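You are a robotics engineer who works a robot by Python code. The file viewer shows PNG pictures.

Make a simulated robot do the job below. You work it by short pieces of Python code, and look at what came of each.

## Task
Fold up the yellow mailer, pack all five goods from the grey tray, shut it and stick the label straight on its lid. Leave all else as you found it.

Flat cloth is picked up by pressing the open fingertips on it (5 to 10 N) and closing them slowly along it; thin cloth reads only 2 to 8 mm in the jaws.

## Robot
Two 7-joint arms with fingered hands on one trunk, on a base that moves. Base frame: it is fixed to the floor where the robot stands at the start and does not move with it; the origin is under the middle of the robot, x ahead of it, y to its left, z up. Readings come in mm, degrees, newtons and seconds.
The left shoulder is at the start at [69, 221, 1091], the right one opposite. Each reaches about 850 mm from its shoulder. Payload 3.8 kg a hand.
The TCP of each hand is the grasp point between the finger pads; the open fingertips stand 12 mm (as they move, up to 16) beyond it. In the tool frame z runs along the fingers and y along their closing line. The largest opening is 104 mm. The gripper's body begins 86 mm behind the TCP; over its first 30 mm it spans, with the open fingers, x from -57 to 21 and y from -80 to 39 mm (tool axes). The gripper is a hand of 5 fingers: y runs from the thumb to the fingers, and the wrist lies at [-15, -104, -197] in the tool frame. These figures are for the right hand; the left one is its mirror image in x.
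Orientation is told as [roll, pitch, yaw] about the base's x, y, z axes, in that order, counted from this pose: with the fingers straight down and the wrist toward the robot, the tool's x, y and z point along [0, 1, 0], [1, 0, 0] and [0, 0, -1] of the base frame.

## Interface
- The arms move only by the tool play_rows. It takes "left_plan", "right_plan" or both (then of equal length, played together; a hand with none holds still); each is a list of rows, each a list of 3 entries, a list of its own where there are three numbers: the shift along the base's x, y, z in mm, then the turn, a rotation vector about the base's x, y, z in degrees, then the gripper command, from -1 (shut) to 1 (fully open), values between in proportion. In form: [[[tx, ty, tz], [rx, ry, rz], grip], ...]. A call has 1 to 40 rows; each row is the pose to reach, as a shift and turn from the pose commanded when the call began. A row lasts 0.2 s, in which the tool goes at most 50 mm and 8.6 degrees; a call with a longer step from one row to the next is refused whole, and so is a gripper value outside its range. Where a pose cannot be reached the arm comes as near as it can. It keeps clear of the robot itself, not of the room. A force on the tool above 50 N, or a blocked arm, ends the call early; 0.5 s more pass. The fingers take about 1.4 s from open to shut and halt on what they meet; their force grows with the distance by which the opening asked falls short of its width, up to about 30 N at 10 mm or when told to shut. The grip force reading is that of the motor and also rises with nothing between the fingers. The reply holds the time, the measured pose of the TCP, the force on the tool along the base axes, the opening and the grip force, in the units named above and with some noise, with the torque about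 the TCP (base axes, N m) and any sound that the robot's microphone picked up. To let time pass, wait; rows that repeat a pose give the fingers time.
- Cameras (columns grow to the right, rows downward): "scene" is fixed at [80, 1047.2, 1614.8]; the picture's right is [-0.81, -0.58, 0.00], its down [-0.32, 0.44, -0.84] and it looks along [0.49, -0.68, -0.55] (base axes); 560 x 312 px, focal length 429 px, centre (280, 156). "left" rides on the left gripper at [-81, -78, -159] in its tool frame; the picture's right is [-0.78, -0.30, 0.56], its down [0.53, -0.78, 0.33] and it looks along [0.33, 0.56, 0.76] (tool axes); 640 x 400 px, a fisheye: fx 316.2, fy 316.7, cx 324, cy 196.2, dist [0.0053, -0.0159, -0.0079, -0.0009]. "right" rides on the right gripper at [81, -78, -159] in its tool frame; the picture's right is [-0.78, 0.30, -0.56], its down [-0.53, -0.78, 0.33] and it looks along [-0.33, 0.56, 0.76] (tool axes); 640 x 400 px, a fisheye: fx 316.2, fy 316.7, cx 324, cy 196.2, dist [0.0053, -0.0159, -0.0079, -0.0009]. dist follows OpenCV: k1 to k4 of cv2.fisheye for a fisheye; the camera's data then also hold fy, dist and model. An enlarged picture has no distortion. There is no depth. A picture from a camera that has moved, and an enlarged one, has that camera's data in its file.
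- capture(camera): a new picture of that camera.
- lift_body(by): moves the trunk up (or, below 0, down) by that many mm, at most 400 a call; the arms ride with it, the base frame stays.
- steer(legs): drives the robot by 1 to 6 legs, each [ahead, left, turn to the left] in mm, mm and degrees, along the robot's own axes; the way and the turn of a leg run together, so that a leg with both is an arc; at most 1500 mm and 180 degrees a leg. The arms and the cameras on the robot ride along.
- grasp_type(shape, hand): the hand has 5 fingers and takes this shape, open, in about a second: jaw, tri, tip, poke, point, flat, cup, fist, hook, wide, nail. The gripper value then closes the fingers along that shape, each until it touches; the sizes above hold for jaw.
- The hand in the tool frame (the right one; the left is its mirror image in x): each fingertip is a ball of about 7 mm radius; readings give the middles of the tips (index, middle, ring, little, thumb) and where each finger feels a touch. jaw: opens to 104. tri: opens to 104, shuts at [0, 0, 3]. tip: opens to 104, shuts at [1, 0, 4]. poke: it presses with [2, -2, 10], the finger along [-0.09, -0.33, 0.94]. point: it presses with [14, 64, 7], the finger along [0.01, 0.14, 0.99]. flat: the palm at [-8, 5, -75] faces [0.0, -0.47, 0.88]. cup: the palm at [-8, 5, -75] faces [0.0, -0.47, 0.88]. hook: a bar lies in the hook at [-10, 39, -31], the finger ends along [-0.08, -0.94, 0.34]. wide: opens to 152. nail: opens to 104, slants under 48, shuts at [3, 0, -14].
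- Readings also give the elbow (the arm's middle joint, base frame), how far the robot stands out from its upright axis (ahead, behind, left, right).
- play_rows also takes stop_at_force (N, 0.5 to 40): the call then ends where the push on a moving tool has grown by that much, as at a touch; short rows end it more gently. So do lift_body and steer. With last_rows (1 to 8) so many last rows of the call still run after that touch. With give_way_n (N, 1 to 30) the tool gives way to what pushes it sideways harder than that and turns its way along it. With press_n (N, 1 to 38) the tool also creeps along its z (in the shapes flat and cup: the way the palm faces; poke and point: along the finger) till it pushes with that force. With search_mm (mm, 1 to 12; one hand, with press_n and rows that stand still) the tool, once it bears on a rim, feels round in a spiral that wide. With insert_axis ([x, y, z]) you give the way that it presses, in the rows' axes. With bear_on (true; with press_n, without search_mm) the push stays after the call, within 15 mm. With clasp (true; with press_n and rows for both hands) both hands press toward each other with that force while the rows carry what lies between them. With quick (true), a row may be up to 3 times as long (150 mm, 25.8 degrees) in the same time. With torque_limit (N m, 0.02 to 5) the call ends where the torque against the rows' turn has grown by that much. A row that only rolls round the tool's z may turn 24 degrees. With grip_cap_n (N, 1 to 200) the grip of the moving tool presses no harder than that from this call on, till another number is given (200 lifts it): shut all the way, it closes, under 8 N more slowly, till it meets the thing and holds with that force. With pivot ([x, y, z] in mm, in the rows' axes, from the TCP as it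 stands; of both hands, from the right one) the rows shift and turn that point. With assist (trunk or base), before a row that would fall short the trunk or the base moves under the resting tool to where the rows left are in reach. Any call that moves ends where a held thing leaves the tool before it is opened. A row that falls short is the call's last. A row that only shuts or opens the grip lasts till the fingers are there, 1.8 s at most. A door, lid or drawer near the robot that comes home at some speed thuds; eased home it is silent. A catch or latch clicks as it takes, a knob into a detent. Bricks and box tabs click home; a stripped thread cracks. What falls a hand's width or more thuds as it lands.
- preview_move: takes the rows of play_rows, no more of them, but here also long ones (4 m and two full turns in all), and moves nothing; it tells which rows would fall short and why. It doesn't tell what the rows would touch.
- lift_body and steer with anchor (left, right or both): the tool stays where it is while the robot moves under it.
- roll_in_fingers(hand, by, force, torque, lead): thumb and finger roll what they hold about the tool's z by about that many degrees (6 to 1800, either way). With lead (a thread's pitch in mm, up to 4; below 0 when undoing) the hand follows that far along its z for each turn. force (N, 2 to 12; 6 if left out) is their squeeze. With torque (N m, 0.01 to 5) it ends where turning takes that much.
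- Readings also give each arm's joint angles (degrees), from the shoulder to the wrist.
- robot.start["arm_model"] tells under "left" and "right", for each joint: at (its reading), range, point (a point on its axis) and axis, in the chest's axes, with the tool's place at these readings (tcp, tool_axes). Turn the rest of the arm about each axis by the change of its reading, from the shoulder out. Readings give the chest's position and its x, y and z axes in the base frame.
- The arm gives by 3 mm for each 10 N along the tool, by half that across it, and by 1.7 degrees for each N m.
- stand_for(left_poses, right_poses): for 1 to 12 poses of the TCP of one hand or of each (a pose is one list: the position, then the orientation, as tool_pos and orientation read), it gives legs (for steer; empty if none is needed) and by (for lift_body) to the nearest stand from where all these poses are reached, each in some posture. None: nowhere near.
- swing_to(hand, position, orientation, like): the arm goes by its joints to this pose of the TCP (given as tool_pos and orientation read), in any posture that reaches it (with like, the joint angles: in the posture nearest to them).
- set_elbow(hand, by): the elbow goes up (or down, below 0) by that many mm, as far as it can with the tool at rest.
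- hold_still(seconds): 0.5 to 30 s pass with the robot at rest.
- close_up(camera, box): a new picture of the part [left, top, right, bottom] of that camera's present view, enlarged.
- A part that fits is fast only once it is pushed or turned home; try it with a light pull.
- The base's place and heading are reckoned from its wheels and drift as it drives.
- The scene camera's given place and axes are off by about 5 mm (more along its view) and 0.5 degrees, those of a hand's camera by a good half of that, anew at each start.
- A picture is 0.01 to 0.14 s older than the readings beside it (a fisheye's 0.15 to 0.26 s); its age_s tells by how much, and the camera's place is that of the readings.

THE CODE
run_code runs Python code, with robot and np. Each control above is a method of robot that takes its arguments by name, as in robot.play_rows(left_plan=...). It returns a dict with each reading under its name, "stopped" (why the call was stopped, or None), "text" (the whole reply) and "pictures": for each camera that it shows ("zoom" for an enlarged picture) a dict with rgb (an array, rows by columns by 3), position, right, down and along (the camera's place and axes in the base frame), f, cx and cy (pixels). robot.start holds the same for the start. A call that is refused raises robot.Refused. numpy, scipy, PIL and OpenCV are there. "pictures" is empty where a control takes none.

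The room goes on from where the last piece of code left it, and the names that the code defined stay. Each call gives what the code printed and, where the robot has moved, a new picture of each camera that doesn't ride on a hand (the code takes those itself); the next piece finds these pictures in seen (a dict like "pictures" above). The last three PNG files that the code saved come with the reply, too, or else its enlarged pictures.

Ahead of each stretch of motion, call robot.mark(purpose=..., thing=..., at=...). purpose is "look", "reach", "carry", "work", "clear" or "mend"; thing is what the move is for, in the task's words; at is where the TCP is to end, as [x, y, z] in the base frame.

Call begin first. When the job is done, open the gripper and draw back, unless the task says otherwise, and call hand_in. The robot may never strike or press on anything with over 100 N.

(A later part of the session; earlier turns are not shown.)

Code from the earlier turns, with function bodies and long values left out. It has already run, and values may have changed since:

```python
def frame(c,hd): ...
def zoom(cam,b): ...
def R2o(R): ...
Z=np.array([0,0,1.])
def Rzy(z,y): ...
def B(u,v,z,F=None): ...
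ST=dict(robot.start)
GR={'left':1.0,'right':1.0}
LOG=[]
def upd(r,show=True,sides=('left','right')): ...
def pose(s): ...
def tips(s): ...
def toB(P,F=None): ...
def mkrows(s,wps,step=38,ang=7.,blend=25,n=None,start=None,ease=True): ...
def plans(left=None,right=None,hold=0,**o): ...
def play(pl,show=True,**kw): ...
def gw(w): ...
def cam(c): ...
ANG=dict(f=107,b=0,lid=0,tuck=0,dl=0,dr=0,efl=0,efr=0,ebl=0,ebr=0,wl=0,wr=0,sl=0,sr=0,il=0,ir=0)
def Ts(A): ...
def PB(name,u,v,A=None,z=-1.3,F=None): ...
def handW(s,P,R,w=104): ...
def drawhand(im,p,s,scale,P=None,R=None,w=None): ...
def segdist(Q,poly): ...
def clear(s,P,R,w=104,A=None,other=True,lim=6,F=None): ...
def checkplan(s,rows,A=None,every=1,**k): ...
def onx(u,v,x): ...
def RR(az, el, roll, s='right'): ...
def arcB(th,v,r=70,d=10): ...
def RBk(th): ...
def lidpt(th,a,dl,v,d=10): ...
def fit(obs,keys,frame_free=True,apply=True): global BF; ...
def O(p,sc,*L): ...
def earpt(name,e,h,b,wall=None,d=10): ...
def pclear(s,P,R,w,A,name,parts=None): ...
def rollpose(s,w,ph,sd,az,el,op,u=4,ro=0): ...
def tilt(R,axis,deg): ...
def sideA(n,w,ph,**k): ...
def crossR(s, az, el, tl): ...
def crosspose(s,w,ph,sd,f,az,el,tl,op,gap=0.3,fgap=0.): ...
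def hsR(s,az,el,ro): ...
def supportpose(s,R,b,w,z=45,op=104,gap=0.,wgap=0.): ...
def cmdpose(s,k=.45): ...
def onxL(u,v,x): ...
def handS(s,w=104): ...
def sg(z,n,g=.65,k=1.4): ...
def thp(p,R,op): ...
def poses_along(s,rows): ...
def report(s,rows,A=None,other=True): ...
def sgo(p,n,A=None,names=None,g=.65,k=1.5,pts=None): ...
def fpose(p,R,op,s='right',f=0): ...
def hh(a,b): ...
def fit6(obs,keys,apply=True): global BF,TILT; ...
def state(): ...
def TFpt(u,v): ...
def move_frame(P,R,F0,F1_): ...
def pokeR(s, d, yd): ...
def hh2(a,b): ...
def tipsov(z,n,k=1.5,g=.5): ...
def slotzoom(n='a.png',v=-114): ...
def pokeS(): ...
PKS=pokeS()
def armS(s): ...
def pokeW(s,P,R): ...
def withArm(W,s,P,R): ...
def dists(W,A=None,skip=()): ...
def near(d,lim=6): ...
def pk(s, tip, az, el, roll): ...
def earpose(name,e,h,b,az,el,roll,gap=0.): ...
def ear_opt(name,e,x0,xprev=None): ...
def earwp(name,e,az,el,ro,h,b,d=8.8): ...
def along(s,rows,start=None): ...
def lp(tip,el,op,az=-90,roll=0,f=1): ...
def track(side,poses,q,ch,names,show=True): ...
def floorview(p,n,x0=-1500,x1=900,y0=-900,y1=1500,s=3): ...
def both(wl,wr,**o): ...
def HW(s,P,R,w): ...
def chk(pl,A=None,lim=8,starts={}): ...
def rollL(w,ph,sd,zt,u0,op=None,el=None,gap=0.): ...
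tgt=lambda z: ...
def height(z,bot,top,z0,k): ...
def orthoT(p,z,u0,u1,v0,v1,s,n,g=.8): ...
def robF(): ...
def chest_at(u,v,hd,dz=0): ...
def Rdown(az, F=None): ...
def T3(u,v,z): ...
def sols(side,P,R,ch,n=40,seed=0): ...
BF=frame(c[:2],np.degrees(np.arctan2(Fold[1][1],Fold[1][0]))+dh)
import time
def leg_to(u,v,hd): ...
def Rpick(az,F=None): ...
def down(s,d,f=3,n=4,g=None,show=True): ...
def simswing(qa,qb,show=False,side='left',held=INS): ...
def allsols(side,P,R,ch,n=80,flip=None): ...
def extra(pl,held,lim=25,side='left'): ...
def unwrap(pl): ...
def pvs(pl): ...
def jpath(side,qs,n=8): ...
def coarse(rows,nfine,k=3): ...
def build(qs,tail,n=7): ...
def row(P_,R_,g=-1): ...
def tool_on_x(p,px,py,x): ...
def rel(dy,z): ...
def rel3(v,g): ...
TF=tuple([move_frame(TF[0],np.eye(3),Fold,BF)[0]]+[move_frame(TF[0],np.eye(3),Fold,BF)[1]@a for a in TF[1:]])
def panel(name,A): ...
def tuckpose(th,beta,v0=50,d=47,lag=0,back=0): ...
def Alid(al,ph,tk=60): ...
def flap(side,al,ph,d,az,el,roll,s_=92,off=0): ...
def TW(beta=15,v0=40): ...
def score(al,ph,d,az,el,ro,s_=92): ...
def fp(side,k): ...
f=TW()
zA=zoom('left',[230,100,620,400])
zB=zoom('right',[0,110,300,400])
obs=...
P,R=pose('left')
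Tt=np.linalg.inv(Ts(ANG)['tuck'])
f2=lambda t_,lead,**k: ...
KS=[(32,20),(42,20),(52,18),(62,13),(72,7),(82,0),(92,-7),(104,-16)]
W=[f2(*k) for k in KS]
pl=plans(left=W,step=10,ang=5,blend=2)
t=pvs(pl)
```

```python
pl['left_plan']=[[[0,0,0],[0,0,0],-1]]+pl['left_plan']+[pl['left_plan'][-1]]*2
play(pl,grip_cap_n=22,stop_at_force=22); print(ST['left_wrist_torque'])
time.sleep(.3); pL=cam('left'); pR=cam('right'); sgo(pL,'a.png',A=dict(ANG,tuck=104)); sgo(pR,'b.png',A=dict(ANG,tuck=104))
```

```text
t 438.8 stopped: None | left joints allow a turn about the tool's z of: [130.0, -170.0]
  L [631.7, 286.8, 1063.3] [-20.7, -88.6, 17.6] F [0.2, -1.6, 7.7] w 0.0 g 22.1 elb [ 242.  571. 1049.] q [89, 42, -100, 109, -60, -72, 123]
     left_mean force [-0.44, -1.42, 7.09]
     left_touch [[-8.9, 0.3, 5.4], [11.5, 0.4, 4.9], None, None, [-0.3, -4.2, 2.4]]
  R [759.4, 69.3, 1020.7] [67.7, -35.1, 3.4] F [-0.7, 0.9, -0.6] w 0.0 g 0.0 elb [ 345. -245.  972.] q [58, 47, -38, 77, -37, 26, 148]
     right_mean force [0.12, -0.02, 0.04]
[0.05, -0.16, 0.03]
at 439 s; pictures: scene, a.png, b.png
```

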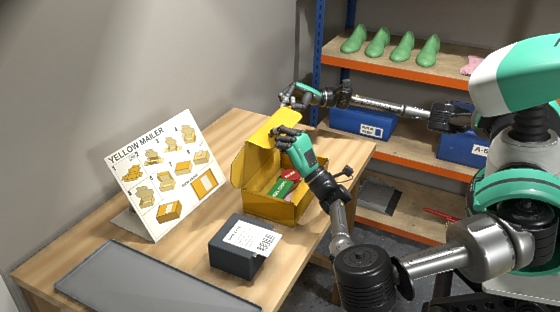

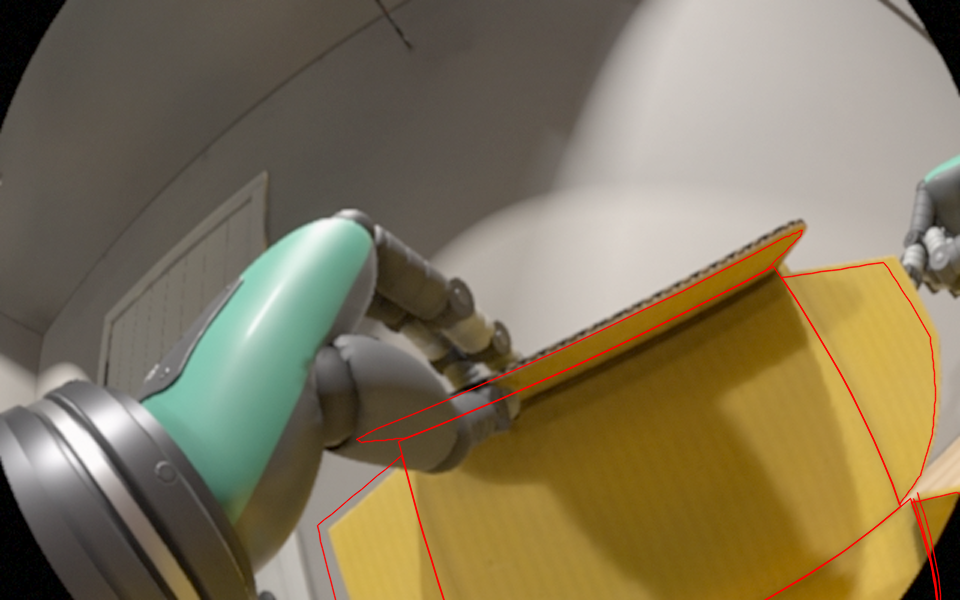

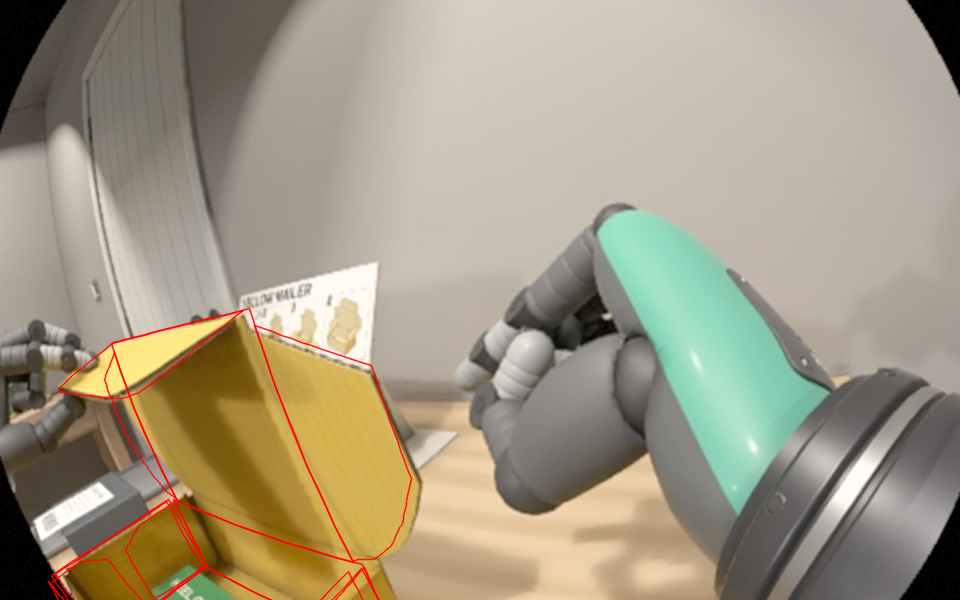

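```python
def triW(s,P_,R_,w):
    S,N=handS(s,w); keep=[i for i,n in enumerate(N) if not (n.startswith('r') or n.startswith('l'))]
    L=PKS[0].copy()
    if s=='left': L[:,0]*=-1
    k2=[i for i,n in enumerate(PKS[1]) if n in ('r','l')]
    S2=np.vstack([S[keep],L[k2]]); return P_+S2[:,:3]@R_.T,S2[:,3],[N[i] for i in keep]+['c'+PKS[1][i] for i in k2]
print(sorted(set(PKS[1])),sorted(set(handS('left',3)[1])))
_HW0=HW
def HW(s,P_,R_,w,shape=None):
    sh=shape or ST[s+'_shape']
    return withArm(triW(s,P_,R_,w),s,P_,R_) if sh=='tri' else _HW0(s,P_,R_,w)
def fpin(side,al,ph,psi,beta=25,s_=90,d=44,back=0,al_h=None):
    sg_=1 if side=='left' else -1; nm='dl' if side=='left' else 'dr'
    es,ev,nf=panel(nm,Alid(al if al_h is None else al_h,psi)); ed=ev*sg_
    zt=-ed*np.cos(np.radians(beta))-es*np.sin(np.radians(beta)); R_=Rzy(zt,-nf)
    return PB(nm,149.5+s_,sg_*(110+d),Alid(al,ph,57))-zt*(3.5+back),R_
KF=[(90,0,0,90),(90,6,18,90),(90,18,35,90),(90,35,48,90),(90,55,57,90),(90,75,62,90),(88,95,65,90),(72,96,65,88),(57,96,65,86),(44,95,65,84)]
for beta in (20,30,40):
    print(beta)
    for al,ph,psi,ah in KF[::2]+KF[-1:]:
        Wd={s_:HW(s_,*fpin(s_,al,ph,psi,beta,al_h=ah),3,'tri') for s_ in ('left','right')}
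        print('  ',(al,ph,psi),near(dists(Wd['left'],Alid(al,ph,57),skip=[('dl','i0'),('dl','m0'),('dl','th0')]),16),hh2(Wd['left'],Wd['right'])[0])
    P0,R0=pose('left'); Ll=[row(*f2(60,0)),row(*f2(60,0,back=45)),row(B(20,170,270),fpin('left',90,0,30,beta)[1]),row(*fpin('left',90,0,0,beta,back=45))]+[row(*fpin('left',al,ph,psi,beta,al_h=ah)) for al,ph,psi,ah in KF]
    P0,R0=pose('right'); Lr=[row(*fpin('right',90,0,0,beta,back=60))]*4+[row(*fpin('right',al,ph,psi,beta,al_h=ah)) for al,ph,psi,ah in KF]
    print(robot.preview_move(left_plan=Ll,right_plan=Lr)['text'].split('fingertips')[0][:420])
```

```text
['i', 'l', 'm', 'p10', 'p11', 'p20', 'p21', 'p30', 'p31', 'r', 'th', 'tip'] ['cam0', 'cam1', 'cam20', 'fl0', 'fl1', 'i0', 'i1', 'i2', 'i3', 'l0', 'l1', 'l2', 'm0', 'm1', 'm2', 'm3', 'p10', 'p11', 'p20', 'p21', 'p30', 'p31', 'r0', 'r1', 'r2', 'r3', 'th0', 'th1', 'th2', 'th3', 'wr0']
20
   (90, 0, 0) {'dl': (3.0, 'th1')} 288.0
   (90, 18, 35) {'dl': (3.3, 'm1')} 274.3
   (90, 55, 57) {'dl': (3.1, 'th1')} 214.7
   (88, 95, 65) {'dl': (-0.4, 'th1')} 95.4
   (57, 96, 65) {'dl': (-0.4, 'th1'), 'wl': (12.0, 'cl'), 'il': (13.0, 'cl')} 93.9
   (44, 95, 65) {'f': (5.2, 'cl'), 'dl': (-0.2, 'th1'), 'efl': (-0.5, 'cl'), 'wl': (-4.1, 'cl'), 'il': (1.3, 'cr')} 95.4
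every row is in reach
left 
30
   (90, 0, 0) {'dl': (3.0, 'th1')} 286.1
   (90, 18, 35) {'dl': (2.9, 'm1')} 272.9
   (90, 55, 57) {'dl': (3.1, 'th1')} 200.8
   (88, 95, 65) {'dl': (-0.3, 'th1')} 84.9
   (57, 96, 65) {'dl': (-0.3, 'th1')} 83.4
   (44, 95, 65) {'f': (9.5, 'cl'), 'tuck': (12.2, 'th3'), 'dl': (-0.0, 'th1'), 'efl': (6.4, 'cl'), 'wl': (1.5, 'cl'), 'il': (5.3, 'cl')} 84.9
every row is in reach
left 
40
   (90, 0, 0) {'dl': (3.0, 'th1')} 284.5
   (90, 18, 35) {'dl': (2.6, 'm1')} 271.0
   (90, 55, 57) {'dl': (3.1, 'th1')} 170.5
   (88, 95, 65) {'dl': (-0.1, 'th1')} 69.8
   (57, 96, 65) {'tuck': (11.4, 'th3'), 'dl': (-0.0, 'th1')} 68.3
   (44, 95, 65) {'f': (15.9, 'cl'), 'tuck': (0.3, 'th3'), 'dl': (0.2, 'th1'), 'efl': (15.6, 'cl'), 'wl': (10.9, 'cl'), 'il': (10.9, 'm0')} 69.8
right hand would fall short: row 6, 7, 8, 9, 10, 11, 12, 13 (row 6: joint 3, 7 at its end (1 is at the shoulder); short by 5.0 mm and 15.0 degrees; another posture of the arm reaches the last pose; with assist the robot looks for a place from which the rows are in reach)
left
at 439 s; pictures: scene
```

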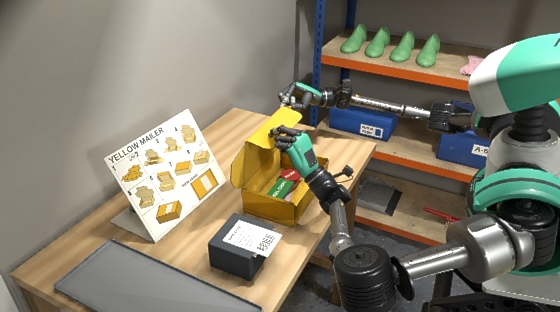

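```python
L=[]
for s_,d in ((90,44),(98,42),(104,38),(108,36),(100,34)):
    for beta in (15,22,30):
        for psi in (56,62,68):
            for ah in (74,84,92):
                Pp,Rp=fpin('left',41,94,psi,beta,s_=s_,d=d,al_h=ah)
                dd=dists(HW('left',Pp,Rp,3,'tri'),Alid(41,94,57)); dd.pop('dl'); k=min(dd,key=lambda k:dd[k][0])
                L.append((dd[k][0],(s_,d,beta,psi,ah),k,dd[k][1]))
L.sort(reverse=True)
for s_ in (90,98,104,108,100): print(*[l for l in L if l[1][0]==s_][:3],sep='\n')
```

```text
(5.2, (90, 44, 30, 56, 84), 'il', 'm0')
(5.1, (90, 44, 30, 56, 92), 'il', 'm0')
(4.3, (90, 44, 22, 56, 92), 'il', 'm0')
(9.7, (98, 42, 30, 56, 84), 'tuck', 'th3')
(8.2, (98, 42, 22, 56, 92), 'wl', 'cl')
(5.9, (98, 42, 30, 56, 74), 'wl', 'cr')
(9.6, (104, 38, 30, 56, 74), 'wl', 'cl')
(8.5, (104, 38, 22, 56, 84), 'wl', 'cl')
(7.0, (104, 38, 15, 56, 92), 'wl', 'cl')
(9.5, (108, 36, 30, 56, 74), 'tuck', 'th3')
(7.5, (108, 36, 22, 56, 84), 'tuck', 'th3')
(7.3, (108, 36, 30, 62, 74), 'tuck', 'th3')
(10.0, (100, 34, 30, 56, 74), 'wl', 'cl')
(9.0, (100, 34, 22, 56, 84), 'wl', 'cl')
(7.4, (100, 34, 15, 56, 92), 'wl', 'cl')
at 439 s; pictures: none, as the robot has not moved
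```

```python
fq=lambda side,al,ph,psi,ah=None,back=0: fpin(side,al,ph,psi,30,s_=99,d=41,back=back,al_h=ah)
A57=Alid(90,0,57)
wl=[f2(88,-8),f2(72,-2),(*f2(58,0),-1),(*f2(58,0,back=10),gw(20)),(*f2(58,0,back=44),gw(36)),(B(5,150,272),fq('left',90,0,35)[1]),fq('left',90,0,5,back=58)]
rl=mkrows('left',wl,step=36,ang=8,blend=8)
rr=mkrows('right',[fq('right',90,0,0,back=58)],n=8); rr+=[rr[-1]]*(len(rl)-len(rr))
pl={'left_plan':rl,'right_plan':rr}
al_=along('left',rl)
for i,a in enumerate(al_):
    o=near(dists(HW('left',*a),A57),10)
    if o and i>5: print(i,round(a[2]),o)
print('right open',near(dists(HW('right',*fq('right',90,0,0,back=58),104,'tri'),A57),20))
t=pvs(pl); print(len(rl),t)
if t.startswith('every'):
    robot.mark(purpose='reach',thing="mailer's dust flaps",at=np.round(fq('left',90,0,0)[0]).tolist())
    play(pl)
    upd(robot.grasp_type(shape='tri',hand='right'),show=False); GR['right']=1
    ANG.update(A57)
    pL=cam('left'); pR=cam('right'); sgo(pL,'a.png'); sgo(pR,'b.png')
```

```text
right open {}
19 every row is in reach
t 443.3 stopped: None | left joints allow a turn about the tool's z of: [80.0, -100.0] / right joints allow a turn about the tool's z of: [0.0, -60.0]
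  L [636.7, 460.6, 1052.5] [-59.4, 0.3, 17.1] F [0.0, -1.3, 0.5] w 36.9 g 0.1 elb [ 163.  624. 1082.] q [90, 62, -68, 84, 115, -42, 37]
  R [731.1, 59.2, 1055.1] [60.1, 0.1, 12.3] F [0.2, -0.5, 0.2] w 0.0 g 0.0 elb [ 362. -247. 1194.] q [134, 49, -136, 73, 3, 37, 172]
at 446 s; pictures: scene, a.png, b.png
```

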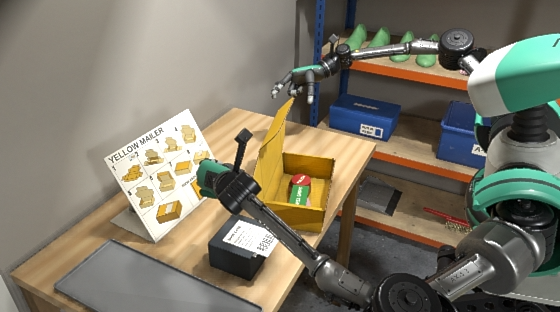

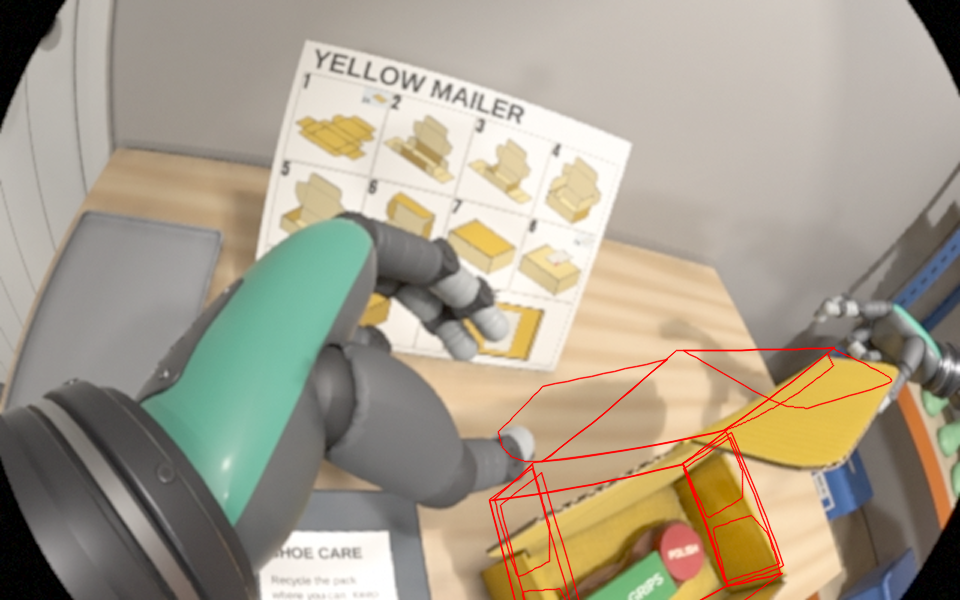

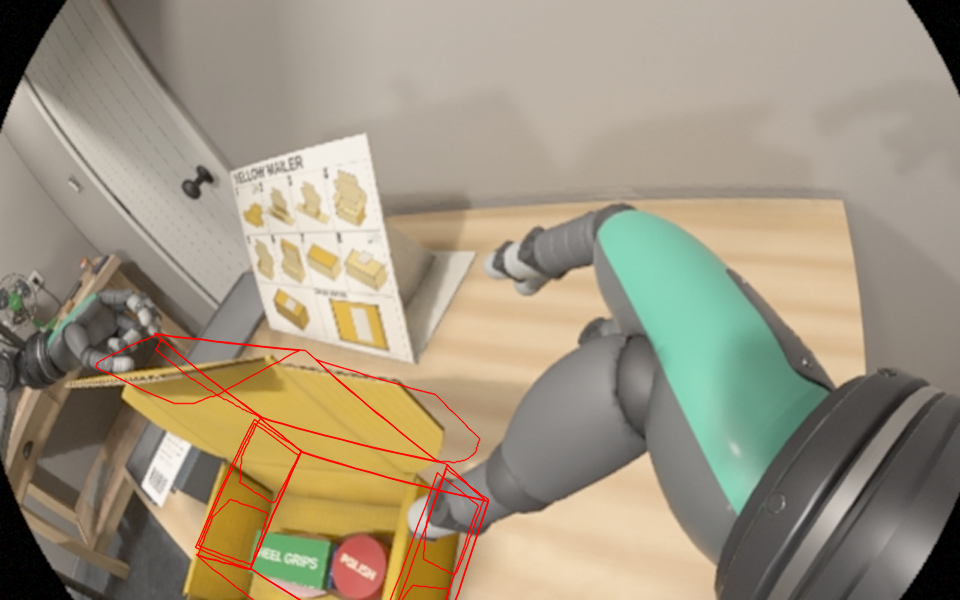

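```python
zs=zoom('scene',[225,85,365,245]); sg(zs,'a.png',g=.9,k=1.6)
zA=zoom('left',[310,200,620,400]); sg(zA,'b.png',g=.8,k=1.5)
zB=zoom('right',[30,200,330,400]); sg(zB,'c.png',g=.8,k=1.5)
```

```text
at 449 s; pictures: a.png, b.png, c.png
```

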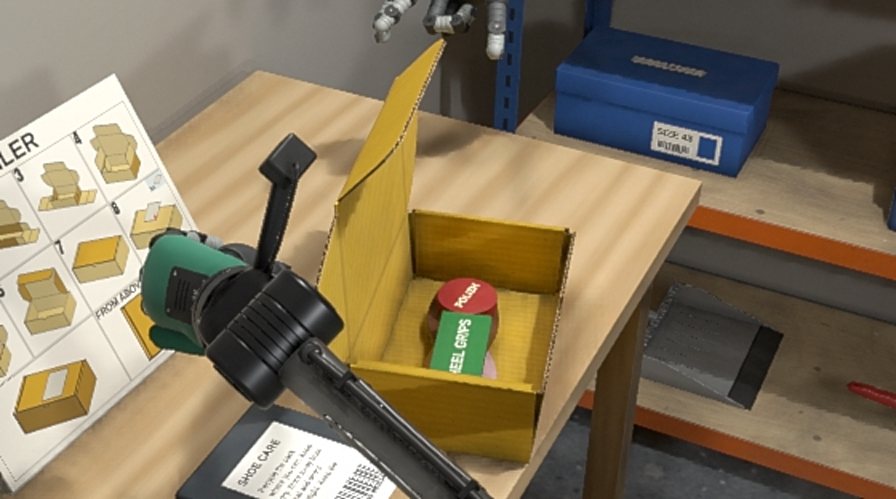

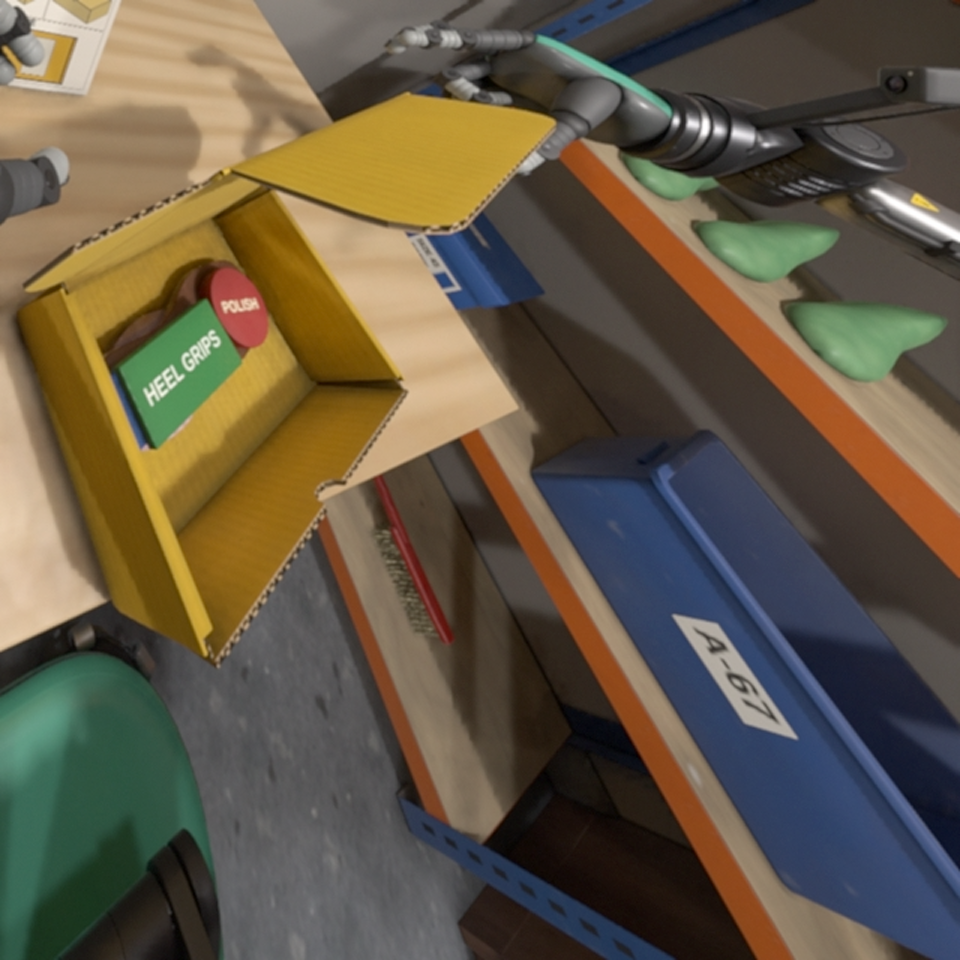

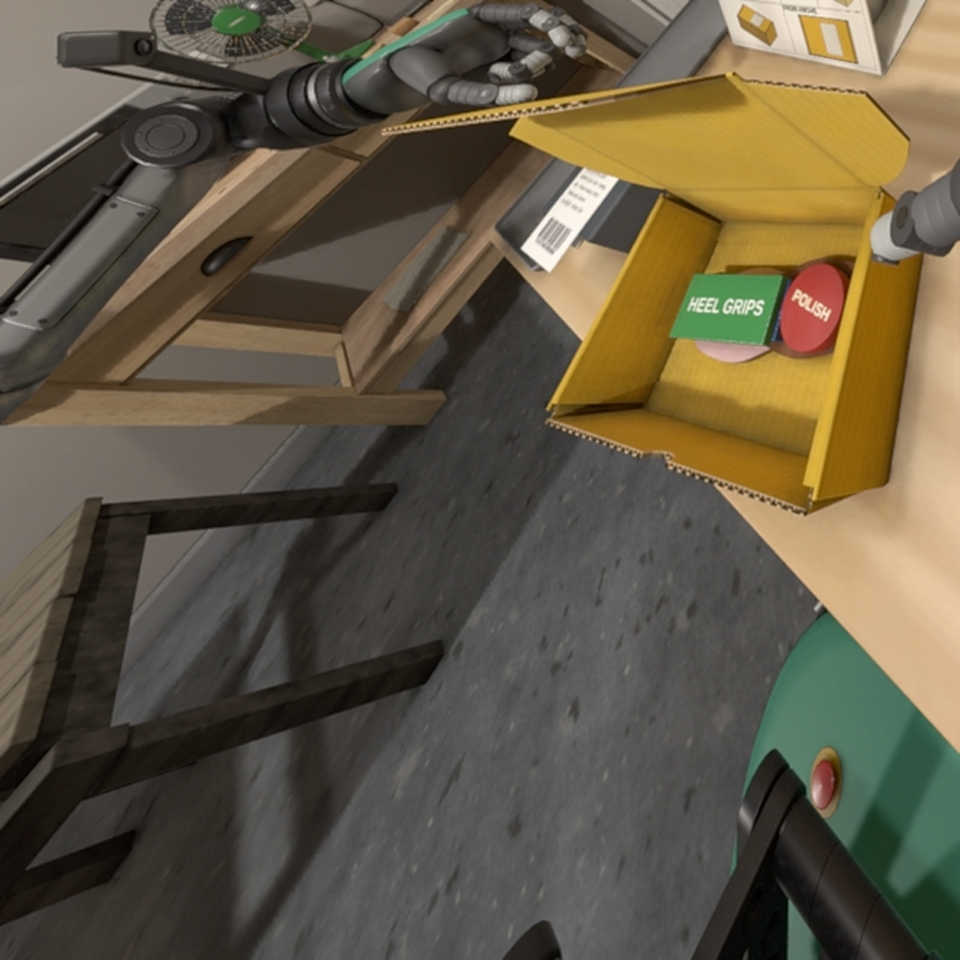

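```python
Fprev=BF
BF=frame(B(-35,0,0)[:2],28)
obs=O(zA,1.5,('base',73.5,-112.7,216,219,0),('base',-73.5,-112.7,318,383,0),('base',-73.5,112.7,176,535,0),('base',-75,121,113,607,-2.5),('base',75,121,18,311,-2.5),('base',-75,-121,402,379,76),('base',-75,121,205,657,76),('f',-149,117,218,666),('f',-149,-117,407,392),('lid',294,110,226,171),('lid',294,-110,408,94),('tuck',363,86,456,227),('dl',263,174,73,250),('dl',212,174,26,287))
obs+=O(zB,1.5,('base',73.5,112.7,722,224,0),('base',-73.5,112.7,645,405,0),('base',-75,-121,887,482,-2.5),('base',-75,-121,816,500,76),('base',-75,121,548,408,76),('f',-149,117,547,421),('f',-149,-117,806,513),('lid',294,-110,730,73),('dr',263,-174,868,94),('dr',212,-174,909,141),('dl',263,174,516,121),('dl',212,174,511,136),('tuck',363,86,383,131))
ANG.update(tuck=30)
fit(obs[:12]+obs[14:22]+obs[22:24],['f','b','lid','tuck'])
sgo(zA,'a.png',k=1.3); sgo(zB,'b.png',k=1.3); print(toB(BF[0],TF),[np.round(toB(B(a,b,0),TF)[:2]).tolist() for a,b in ((-75,121),(-75,-121),(75,121))])
```

```text
frame [573.9 242.1  22.7] {'f': np.float64(84.1), 'b': np.float64(80.2), 'lid': np.float64(9.1), 'tuck': np.float64(44.5)} res mm [ 6.2  5.6 67.2  6.6  2.4  8.4  8.4  5.4  3.8  2.3  1.8  1.5  4.3  8.2
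  3.4  7.2  8.2  5.8  4.5  2.7  2.4  2. ]
[ 105.9  411.9 -853.5] [[5.0, 512.0], [61.0, 277.0], [150.0, 547.0]]
at 449 s; pictures: a.png, b.png
```

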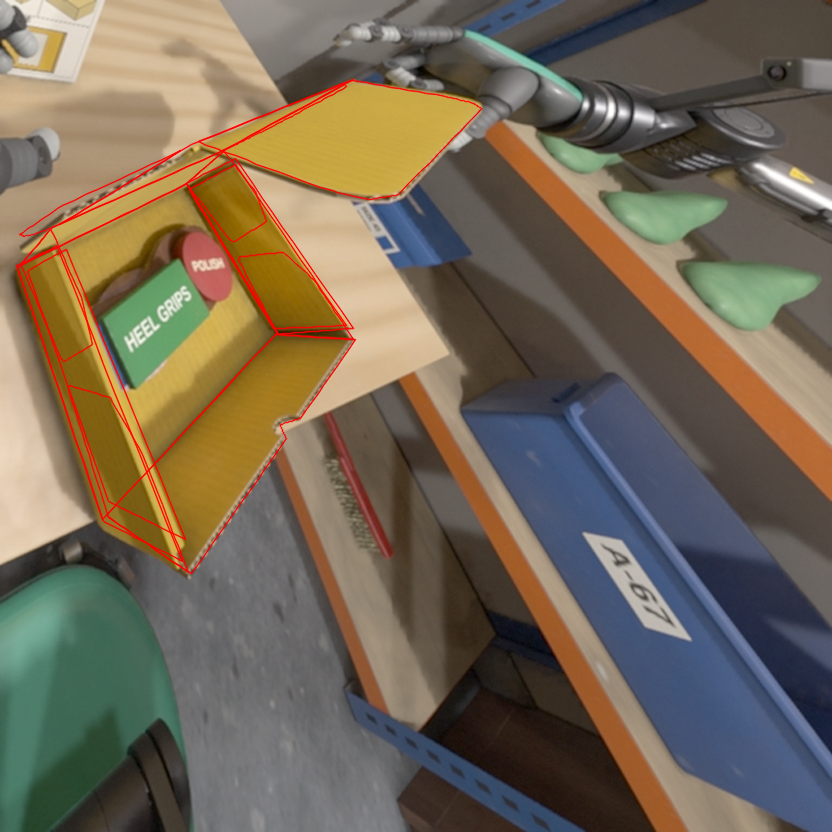

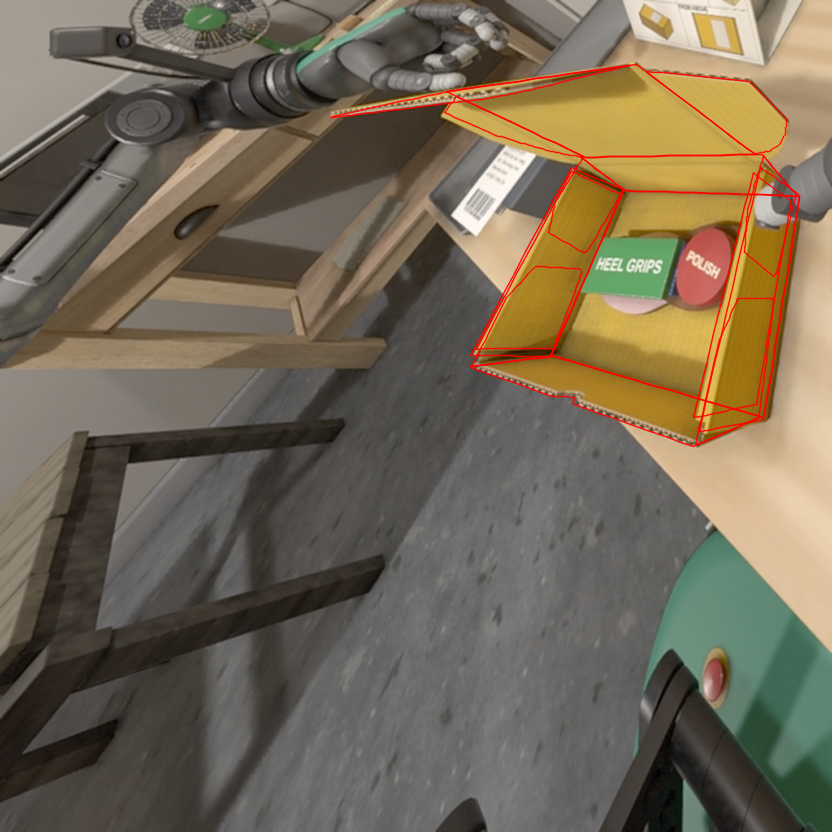

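```python
ANG.update(b=83,lid=6.3,tuck=44)
Fnow=BF; Fgoal=frame(Fprev[0][:2]-6*Fprev[1][:2],12.5)
def Fi(t): return frame(((1-t)*Fnow[0]+t*Fgoal[0])[:2],(1-t)*22.7+t*12.5)
def fr(side,al,ph,psi,ah=None,t=0,back=0,beta=30):
    global BF
    keep=BF; BF=Fi(t)
    try: return fpin(side,al,ph,psi,beta,s_=99,d=41,back=back,al_h=ah)
    finally: BF=keep
def seq(tt):
    K=[(90.7,3,12,90.7),(90.5,10,28,90),(90,22,42,90),(90,38,52,90),(90,55,58,90),(90,75,61,90),(88,97,61,90),(72,97,60,87),(57,96,58,84),(42,95,56,82)]
    return [k+(t,) for k,t in zip(K,tt)]
for nm,tt in (('late',[0]*7+[.4,.8,1]),('mid',[0,0,0,.15,.4,.7,1,1,1,1])):
  for beta in (30,22):
    pl={}
    for s_ in ('left','right'):
        P0,R0=pose(s_); pl[s_+'_plan']=[row(*fr(s_,90.7,0,0,back=45,beta=beta)),row(*fr(s_,90.7,0,0,beta=beta))]+[row(*fr(s_,*k,beta=beta)) for k in seq(tt)]
    print(nm,beta,robot.preview_move(**pl)['text'].split('fingertips')[0][:400])
```

```text
late 30 every row is in reach
left 
late 22 every row is in reach
left 
mid 30 every row is in reach
left 
mid 22 every row is in reach
left
at 453 s; pictures: scene
```

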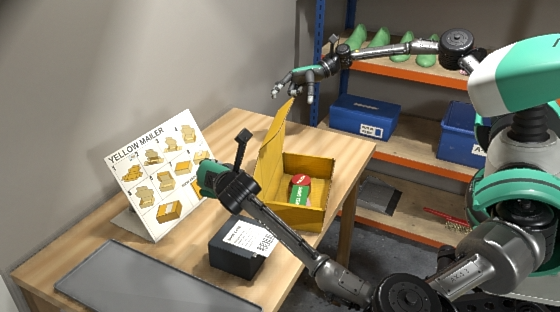

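```python
pl=both([(*fr('left',90.7,0,0,back=55),gw(44)),fr('left',90.7,0,0,back=34)],[(*fr('right',90.7,0,0,back=55),gw(50)),(*fr('right',90.7,0,0,back=34),gw(44))],step=30)
if chk(pl,lim=8):
    robot.mark(purpose='reach',thing="mailer's dust flaps",at=np.round(fr('left',90.7,0,0)[0]).tolist())
    play(pl); time.sleep(.3); pL=cam('left'); pR=cam('right'); sgo(pL,'a.png'); sgo(pR,'b.png')
```

```text
6 rows: every row is in reach
t 457.0 stopped: None | left joints allow a turn about the tool's z of: [10.0, -140.0] / right joints allow a turn about the tool's z of: [0.0, -50.0]
  L [584.2, 443.1, 1044.8] [-60.0, 0.6, 22.7] F [-0.3, -0.5, -1.1] w 43.7 g 0.2 elb [ 100.  642. 1095.] q [91, 75, -74, 105, 103, -32, 56]
  R [723.9, 106.0, 1045.5] [59.9, 0.5, 22.9] F [0.4, -0.3, 0.3] w 46.7 g 9.1 elb [ 390. -208. 1186.] q [126, 41, -131, 63, 6, 47, 168]
at 457 s; pictures: scene, a.png, b.png
```

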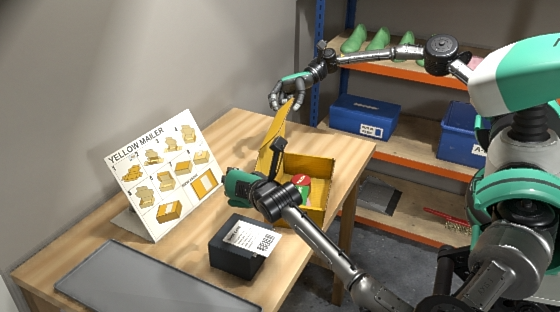

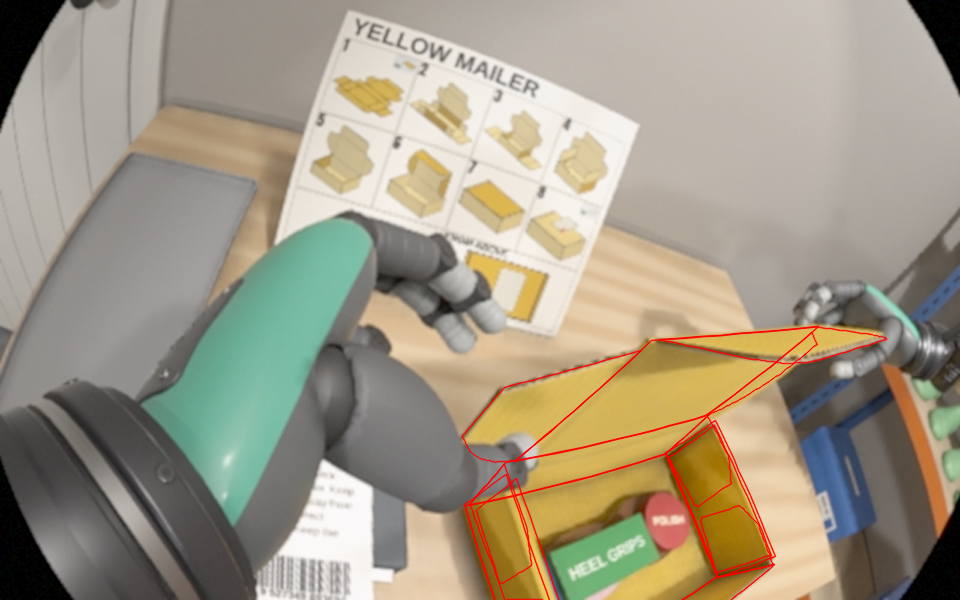

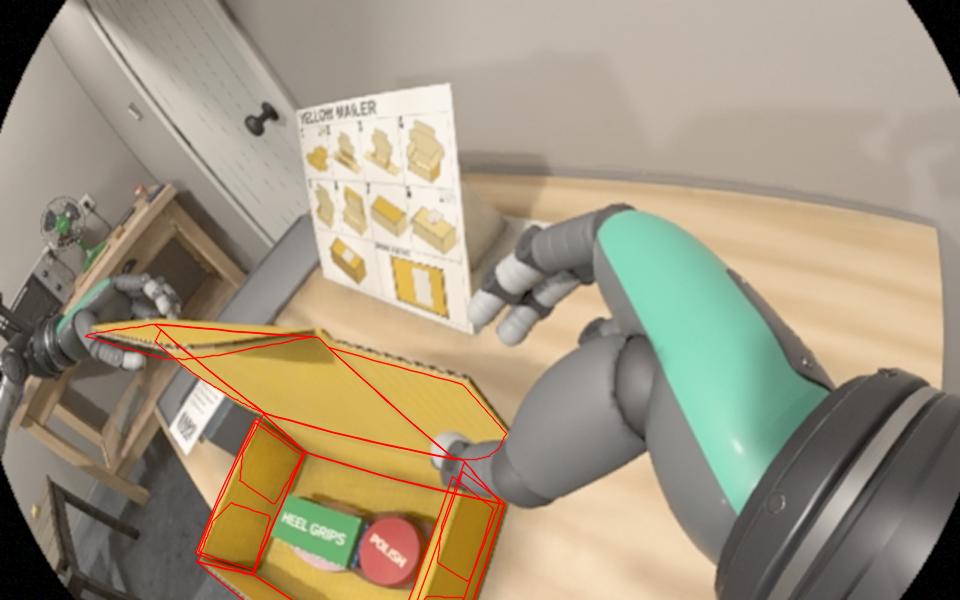

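```python
pl=both([(*fr('left',90.7,0,0,back=12),gw(22)),(*fr('left',90.7,0,0),gw(10))],[(*fr('right',90.7,0,0,back=12),gw(22)),(*fr('right',90.7,0,0),gw(10))],step=20)
for k in pl: pl[k]+=[pl[k][-1][:2]+[-1]]*2
play(pl,grip_cap_n=22)
def onflap(s_):
    P_,R_=pose(s_); Tt=np.linalg.inv(Ts(ANG)['dl' if s_=='left' else 'dr'])
    return [np.round((Tt@np.r_[toB(P_+R_@np.array(tp)),1])[:3]-[149.5,110 if s_=='left' else -110,0],1).tolist() for tp in (ST.get(s_+'_touch') or []) if tp]
print(onflap('left'),onflap('right'))
K=seq([0]*7+[.4,.8,1])
pl=both([fr('left',*k) for k in K[:5]],[fr('right',*k) for k in K[:5]],step=10,ang=6,blend=2)
for k in pl: pl[k]+=[pl[k][-1]]*2
t=pvs(pl); print(len(pl['left_plan']),t)
if t.startswith('every') and ST['left_width']<5 and ST['right_width']<5:
    robot.mark(purpose='work',thing="mailer's dust flaps",at=np.round(fr('left',*K[6])[0]).tolist())
    play(pl,stop_at_force=25)
time.sleep(.3); pL=cam('left'); pR=cam('right'); sgo(pL,'a.png',A=Alid(90,55,44)); sgo(pR,'b.png',A=Alid(90,55,44))
```

```text
t 460.2 stopped: None | left joints allow a turn about the tool's z of: [10.0, -150.0] / right joints allow a turn about the tool's z of: [10.0, -50.0]
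  L [594.0, 415.6, 1028.5] [-60.0, 0.7, 22.7] F [1.5, -3.7, 2.0] w 1.2 g 22.1 elb [ 117.  640. 1088.] q [90, 72, -76, 106, 95, -29, 64]
     left_mean force [1.29, -2.38, 1.02]
     left_touch [[-5.6, 0.8, 3.4], [13.2, 0.5, 3.1], None, None, [2.1, -2.3, 2.7]]
  R [709.4, 133.3, 1028.0] [60.4, 1.1, 22.9] F [-0.6, 2.3, 0.9] w 0.7 g 21.8 elb [ 391. -205. 1181.] q [125, 40, -130, 68, 6, 41, 168]
     right_mean force [-0.69, 2.1, -0.34]
     right_touch [[8.6, 3.6, 3.7], [-7.0, 1.4, 4.2], None, None, [0.4, -0.3, 2.0]]
[[105.0, 36.5, -2.8], [88.9, 46.2, -2.6], [98.7, 41.0, 0.2]] [[107.0, -35.2, -3.1], [93.2, -42.5, -0.7], [100.7, -40.8, 0.9]]
13 every row is in reach
t 463.5 stopped: None | left joints allow a turn about the tool's z of: [120.0, -40.0] / right joints allow a turn about the tool's z of: [50.0, -80.0]
  L [562.9, 387.8, 1030.0] [-60.2, -0.1, 80.9] F [-2.7, 4.4, 3.5] w 0.2 g 21.7 elb [ 212.  597. 1075.] q [92, 51, -78, 130, 21, -100, 157]
     left_mean force [-2.11, 4.6, 4.09]
     left_touch [[-6.3, 2.9, 2.6], [9.1, 2.5, 3.1], None, None, [1.6, -0.5, 2.3]]
  R [670.1, 131.5, 1028.3] [59.9, -0.6, -35.9] F [0.7, -4.5, 2.2] w 1.2 g 21.8 elb [ 360. -238. 1211.] q [137, 47, -128, 119, 32, -55, 168]
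     right_mean force [0.7, -4.15, 2.29]
     right_touch [[7.2, 2.8, 1.8], [-9.2, 4.5, 4.0], None, None, [0.4, 0.4, 3.1]]
at 464 s; pictures: scene, a.png, b.png
```

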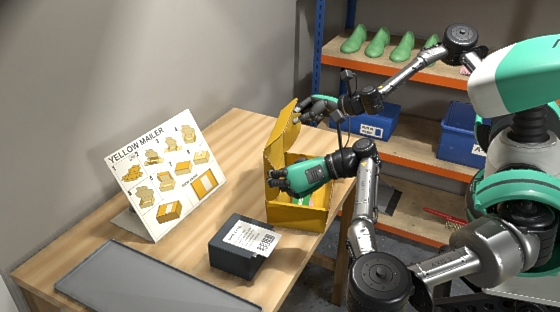

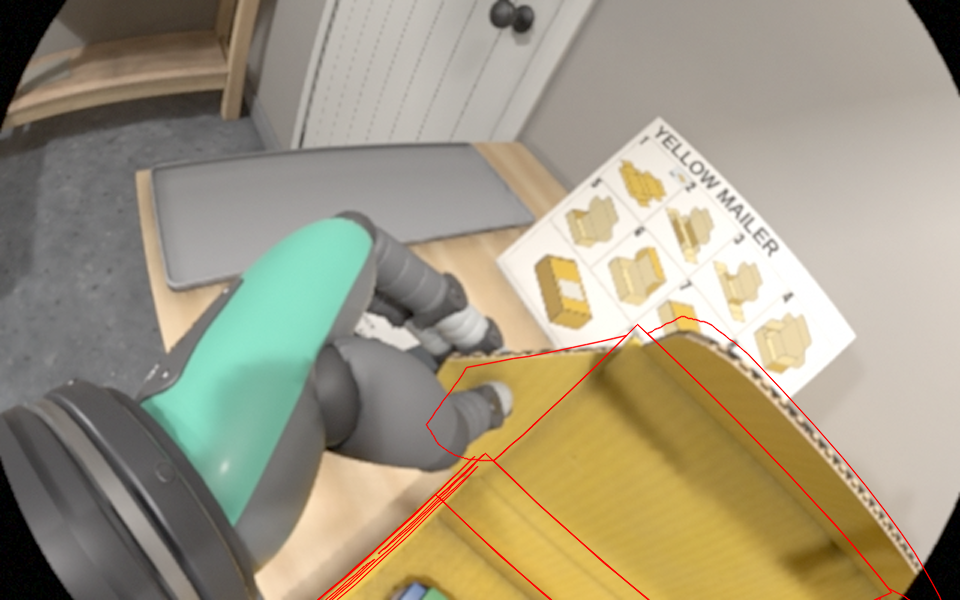

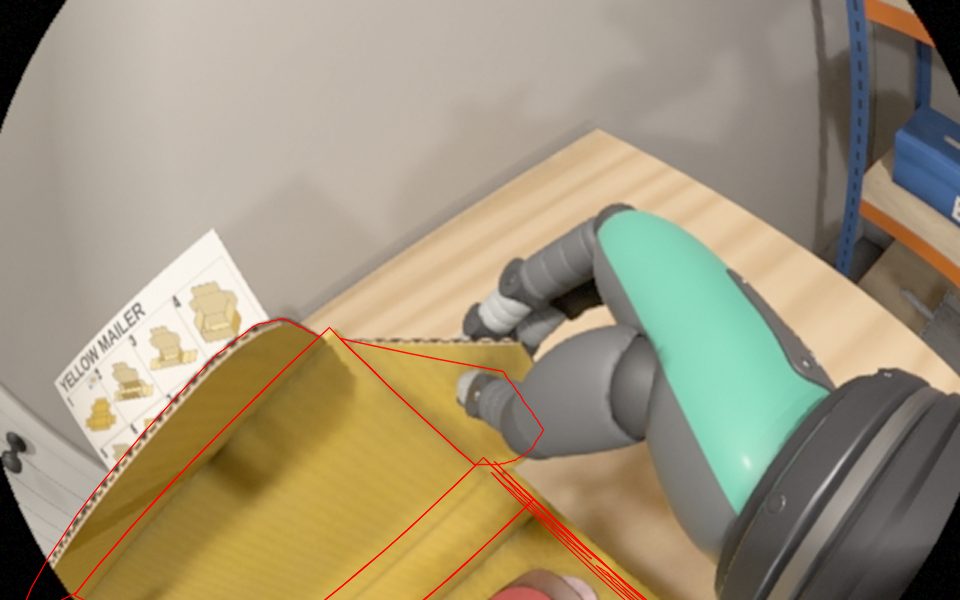

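```python
K2=[(90,70,60,90,.15),(90,85,61,90,.5),(90,100,61,90,1)]
up=lambda w,h: (w[0]+Z*h,w[1])
pl=both([up(fr('left',*k),2.5) for k in K2],[up(fr('right',*k),2.5) for k in K2],step=9,ang=5,blend=3)
for k in pl: pl[k]+=[pl[k][-1]]*2
t=pvs(pl); print(len(pl['left_plan']),t)
if t.startswith('every'):
    play(pl,grip_cap_n=11,stop_at_force=20); BF=Fi(1)
time.sleep(.3); pL=cam('left'); pR=cam('right'); sgo(pL,'a.png',A=Alid(90,97,44)); sgo(pR,'b.png',A=Alid(90,97,44))
zs=zoom('scene',[225,85,365,245]); sg(zs,'c.png',g=.9,k=1.6)
```

```text
11 every row is in reach
t 467.0 stopped: None | left joints allow a turn about the tool's z of: [110.0, -60.0] / right joints allow a turn about the tool's z of: [60.0, -130.0]
  L [618.1, 357.2, 1028.4] [-59.7, 0.0, 75.0] F [-4.1, 14.3, 2.6] w 0.4 g 11.1 elb [ 241.  576. 1072.] q [93, 44, -78, 118, 21, -92, 153]
     left_mean force [-4.04, 14.92, 3.35]
     left_touch [[-10.0, 6.1, 7.4], [4.0, 5.1, 10.3], None, None, [-0.7, -10.7, -19.7]]
  R [667.8, 141.7, 1028.5] [59.4, -0.1, -49.9] F [2.7, -13.3, 1.2] w 3.8 g 11.5 elb [ 394. -210. 1175.] q [122, 42, -109, 117, 34, -80, 168]
     right_mean force [2.25, -14.07, 0.52]
     right_touch [[10.0, 5.6, 5.0], [-3.2, 5.8, 12.0], None, None, [1.3, -10.3, -20.0]]
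at 467 s; pictures: scene, a.png, b.png, c.png
```

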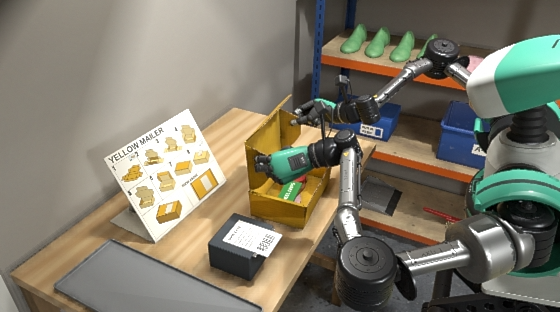

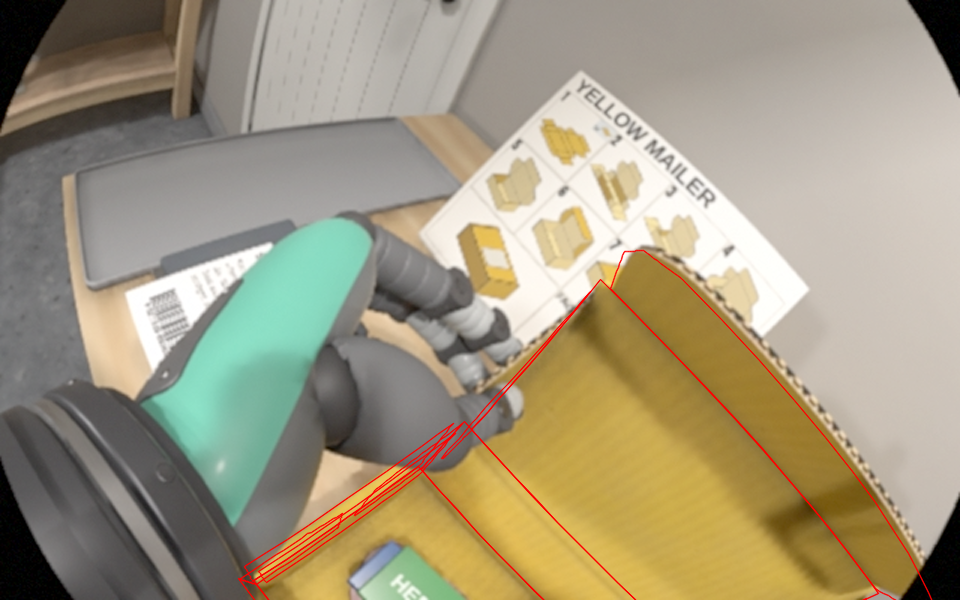

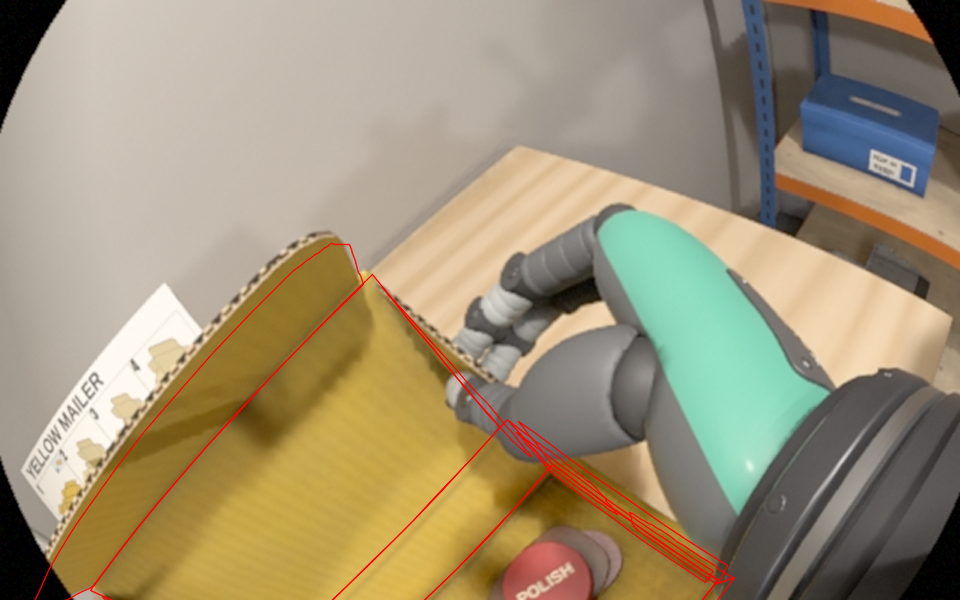

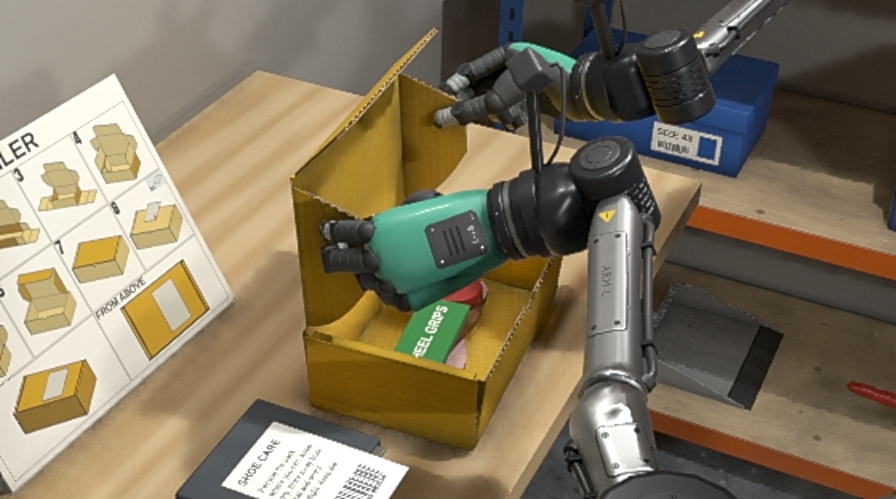

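```python
zA=zoom('left',[240,170,460,390]); sgo(zA,'a.png',A=Alid(90,91,44),k=1.4)
zB=zoom('right',[220,170,440,390]); sgo(zB,'b.png',A=Alid(90,91,44),k=1.4)
for al in (50,45,40):
    L=[]
    for psi in (62,66):
        for ah in (82,88,94,100):
            dd=dists(HW('left',*fr('left',al,96,psi,ah,1),3,'tri'),Alid(al,95,44)); dd.pop('dl'); k=min(dd,key=lambda k:dd[k][0]); L.append((psi,ah,dd[k][0],k,dd[k][1]))
    print(al,L)
for s_ in ('left','right'): print(np.round(toB(tips(s_))[[0,1,4]],1).tolist(),np.round(toB(pose(s_)[0]),1),np.round(toB(fr(s_,90,100,61,90,1)[0]),1))
```

```text
50 [(62, 82, 17.2, 'wl', 'cl'), (62, 88, 21.4, 'tuck', 'th3'), (62, 94, 14.2, 'tuck', 'th3'), (62, 100, 7.4, 'tuck', 'th3'), (66, 82, 15.8, 'wl', 'cl'), (66, 88, 19.0, 'tuck', 'th3'), (66, 94, 11.7, 'tuck', 'th3'), (66, 100, 5.0, 'tuck', 'th3')]
45 [(62, 82, 9.6, 'wl', 'cl'), (62, 88, 14.6, 'wl', 'cl'), (62, 94, 8.5, 'tuck', 'th3'), (62, 100, 1.9, 'tuck', 'th3'), (66, 82, 7.7, 'wl', 'cl'), (66, 88, 12.9, 'tuck', 'th3'), (66, 94, 6.0, 'tuck', 'th3'), (66, 100, 0.0, 'tuck', 'th3')]
40 [(62, 82, 2.8, 'wl', 'cl'), (62, 88, 6.9, 'wl', 'cl'), (62, 94, 3.0, 'tuck', 'th3'), (62, 100, -2.9, 'tuck', 'th3'), (66, 82, -0.1, 'wl', 'cl'), (66, 88, 4.9, 'wl', 'cl'), (66, 94, 1.0, 'tuck', 'th3'), (66, 100, -4.8, 'tuck', 'th3')]
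[[53.7, 116.5, 181.2], [43.2, 118.1, 165.0], [40.5, 102.5, 174.8]] [ 40.6 111.3 174.9] [ 40.6 104.3 173.9]
[[54.6, -116.0, 181.3], [46.3, -117.7, 166.7], [42.7, -102.2, 176.0]] [  42.5 -109.8  175. ] [  40.6 -104.3  173.9]
at 467 s; pictures: a.png, b.png
```

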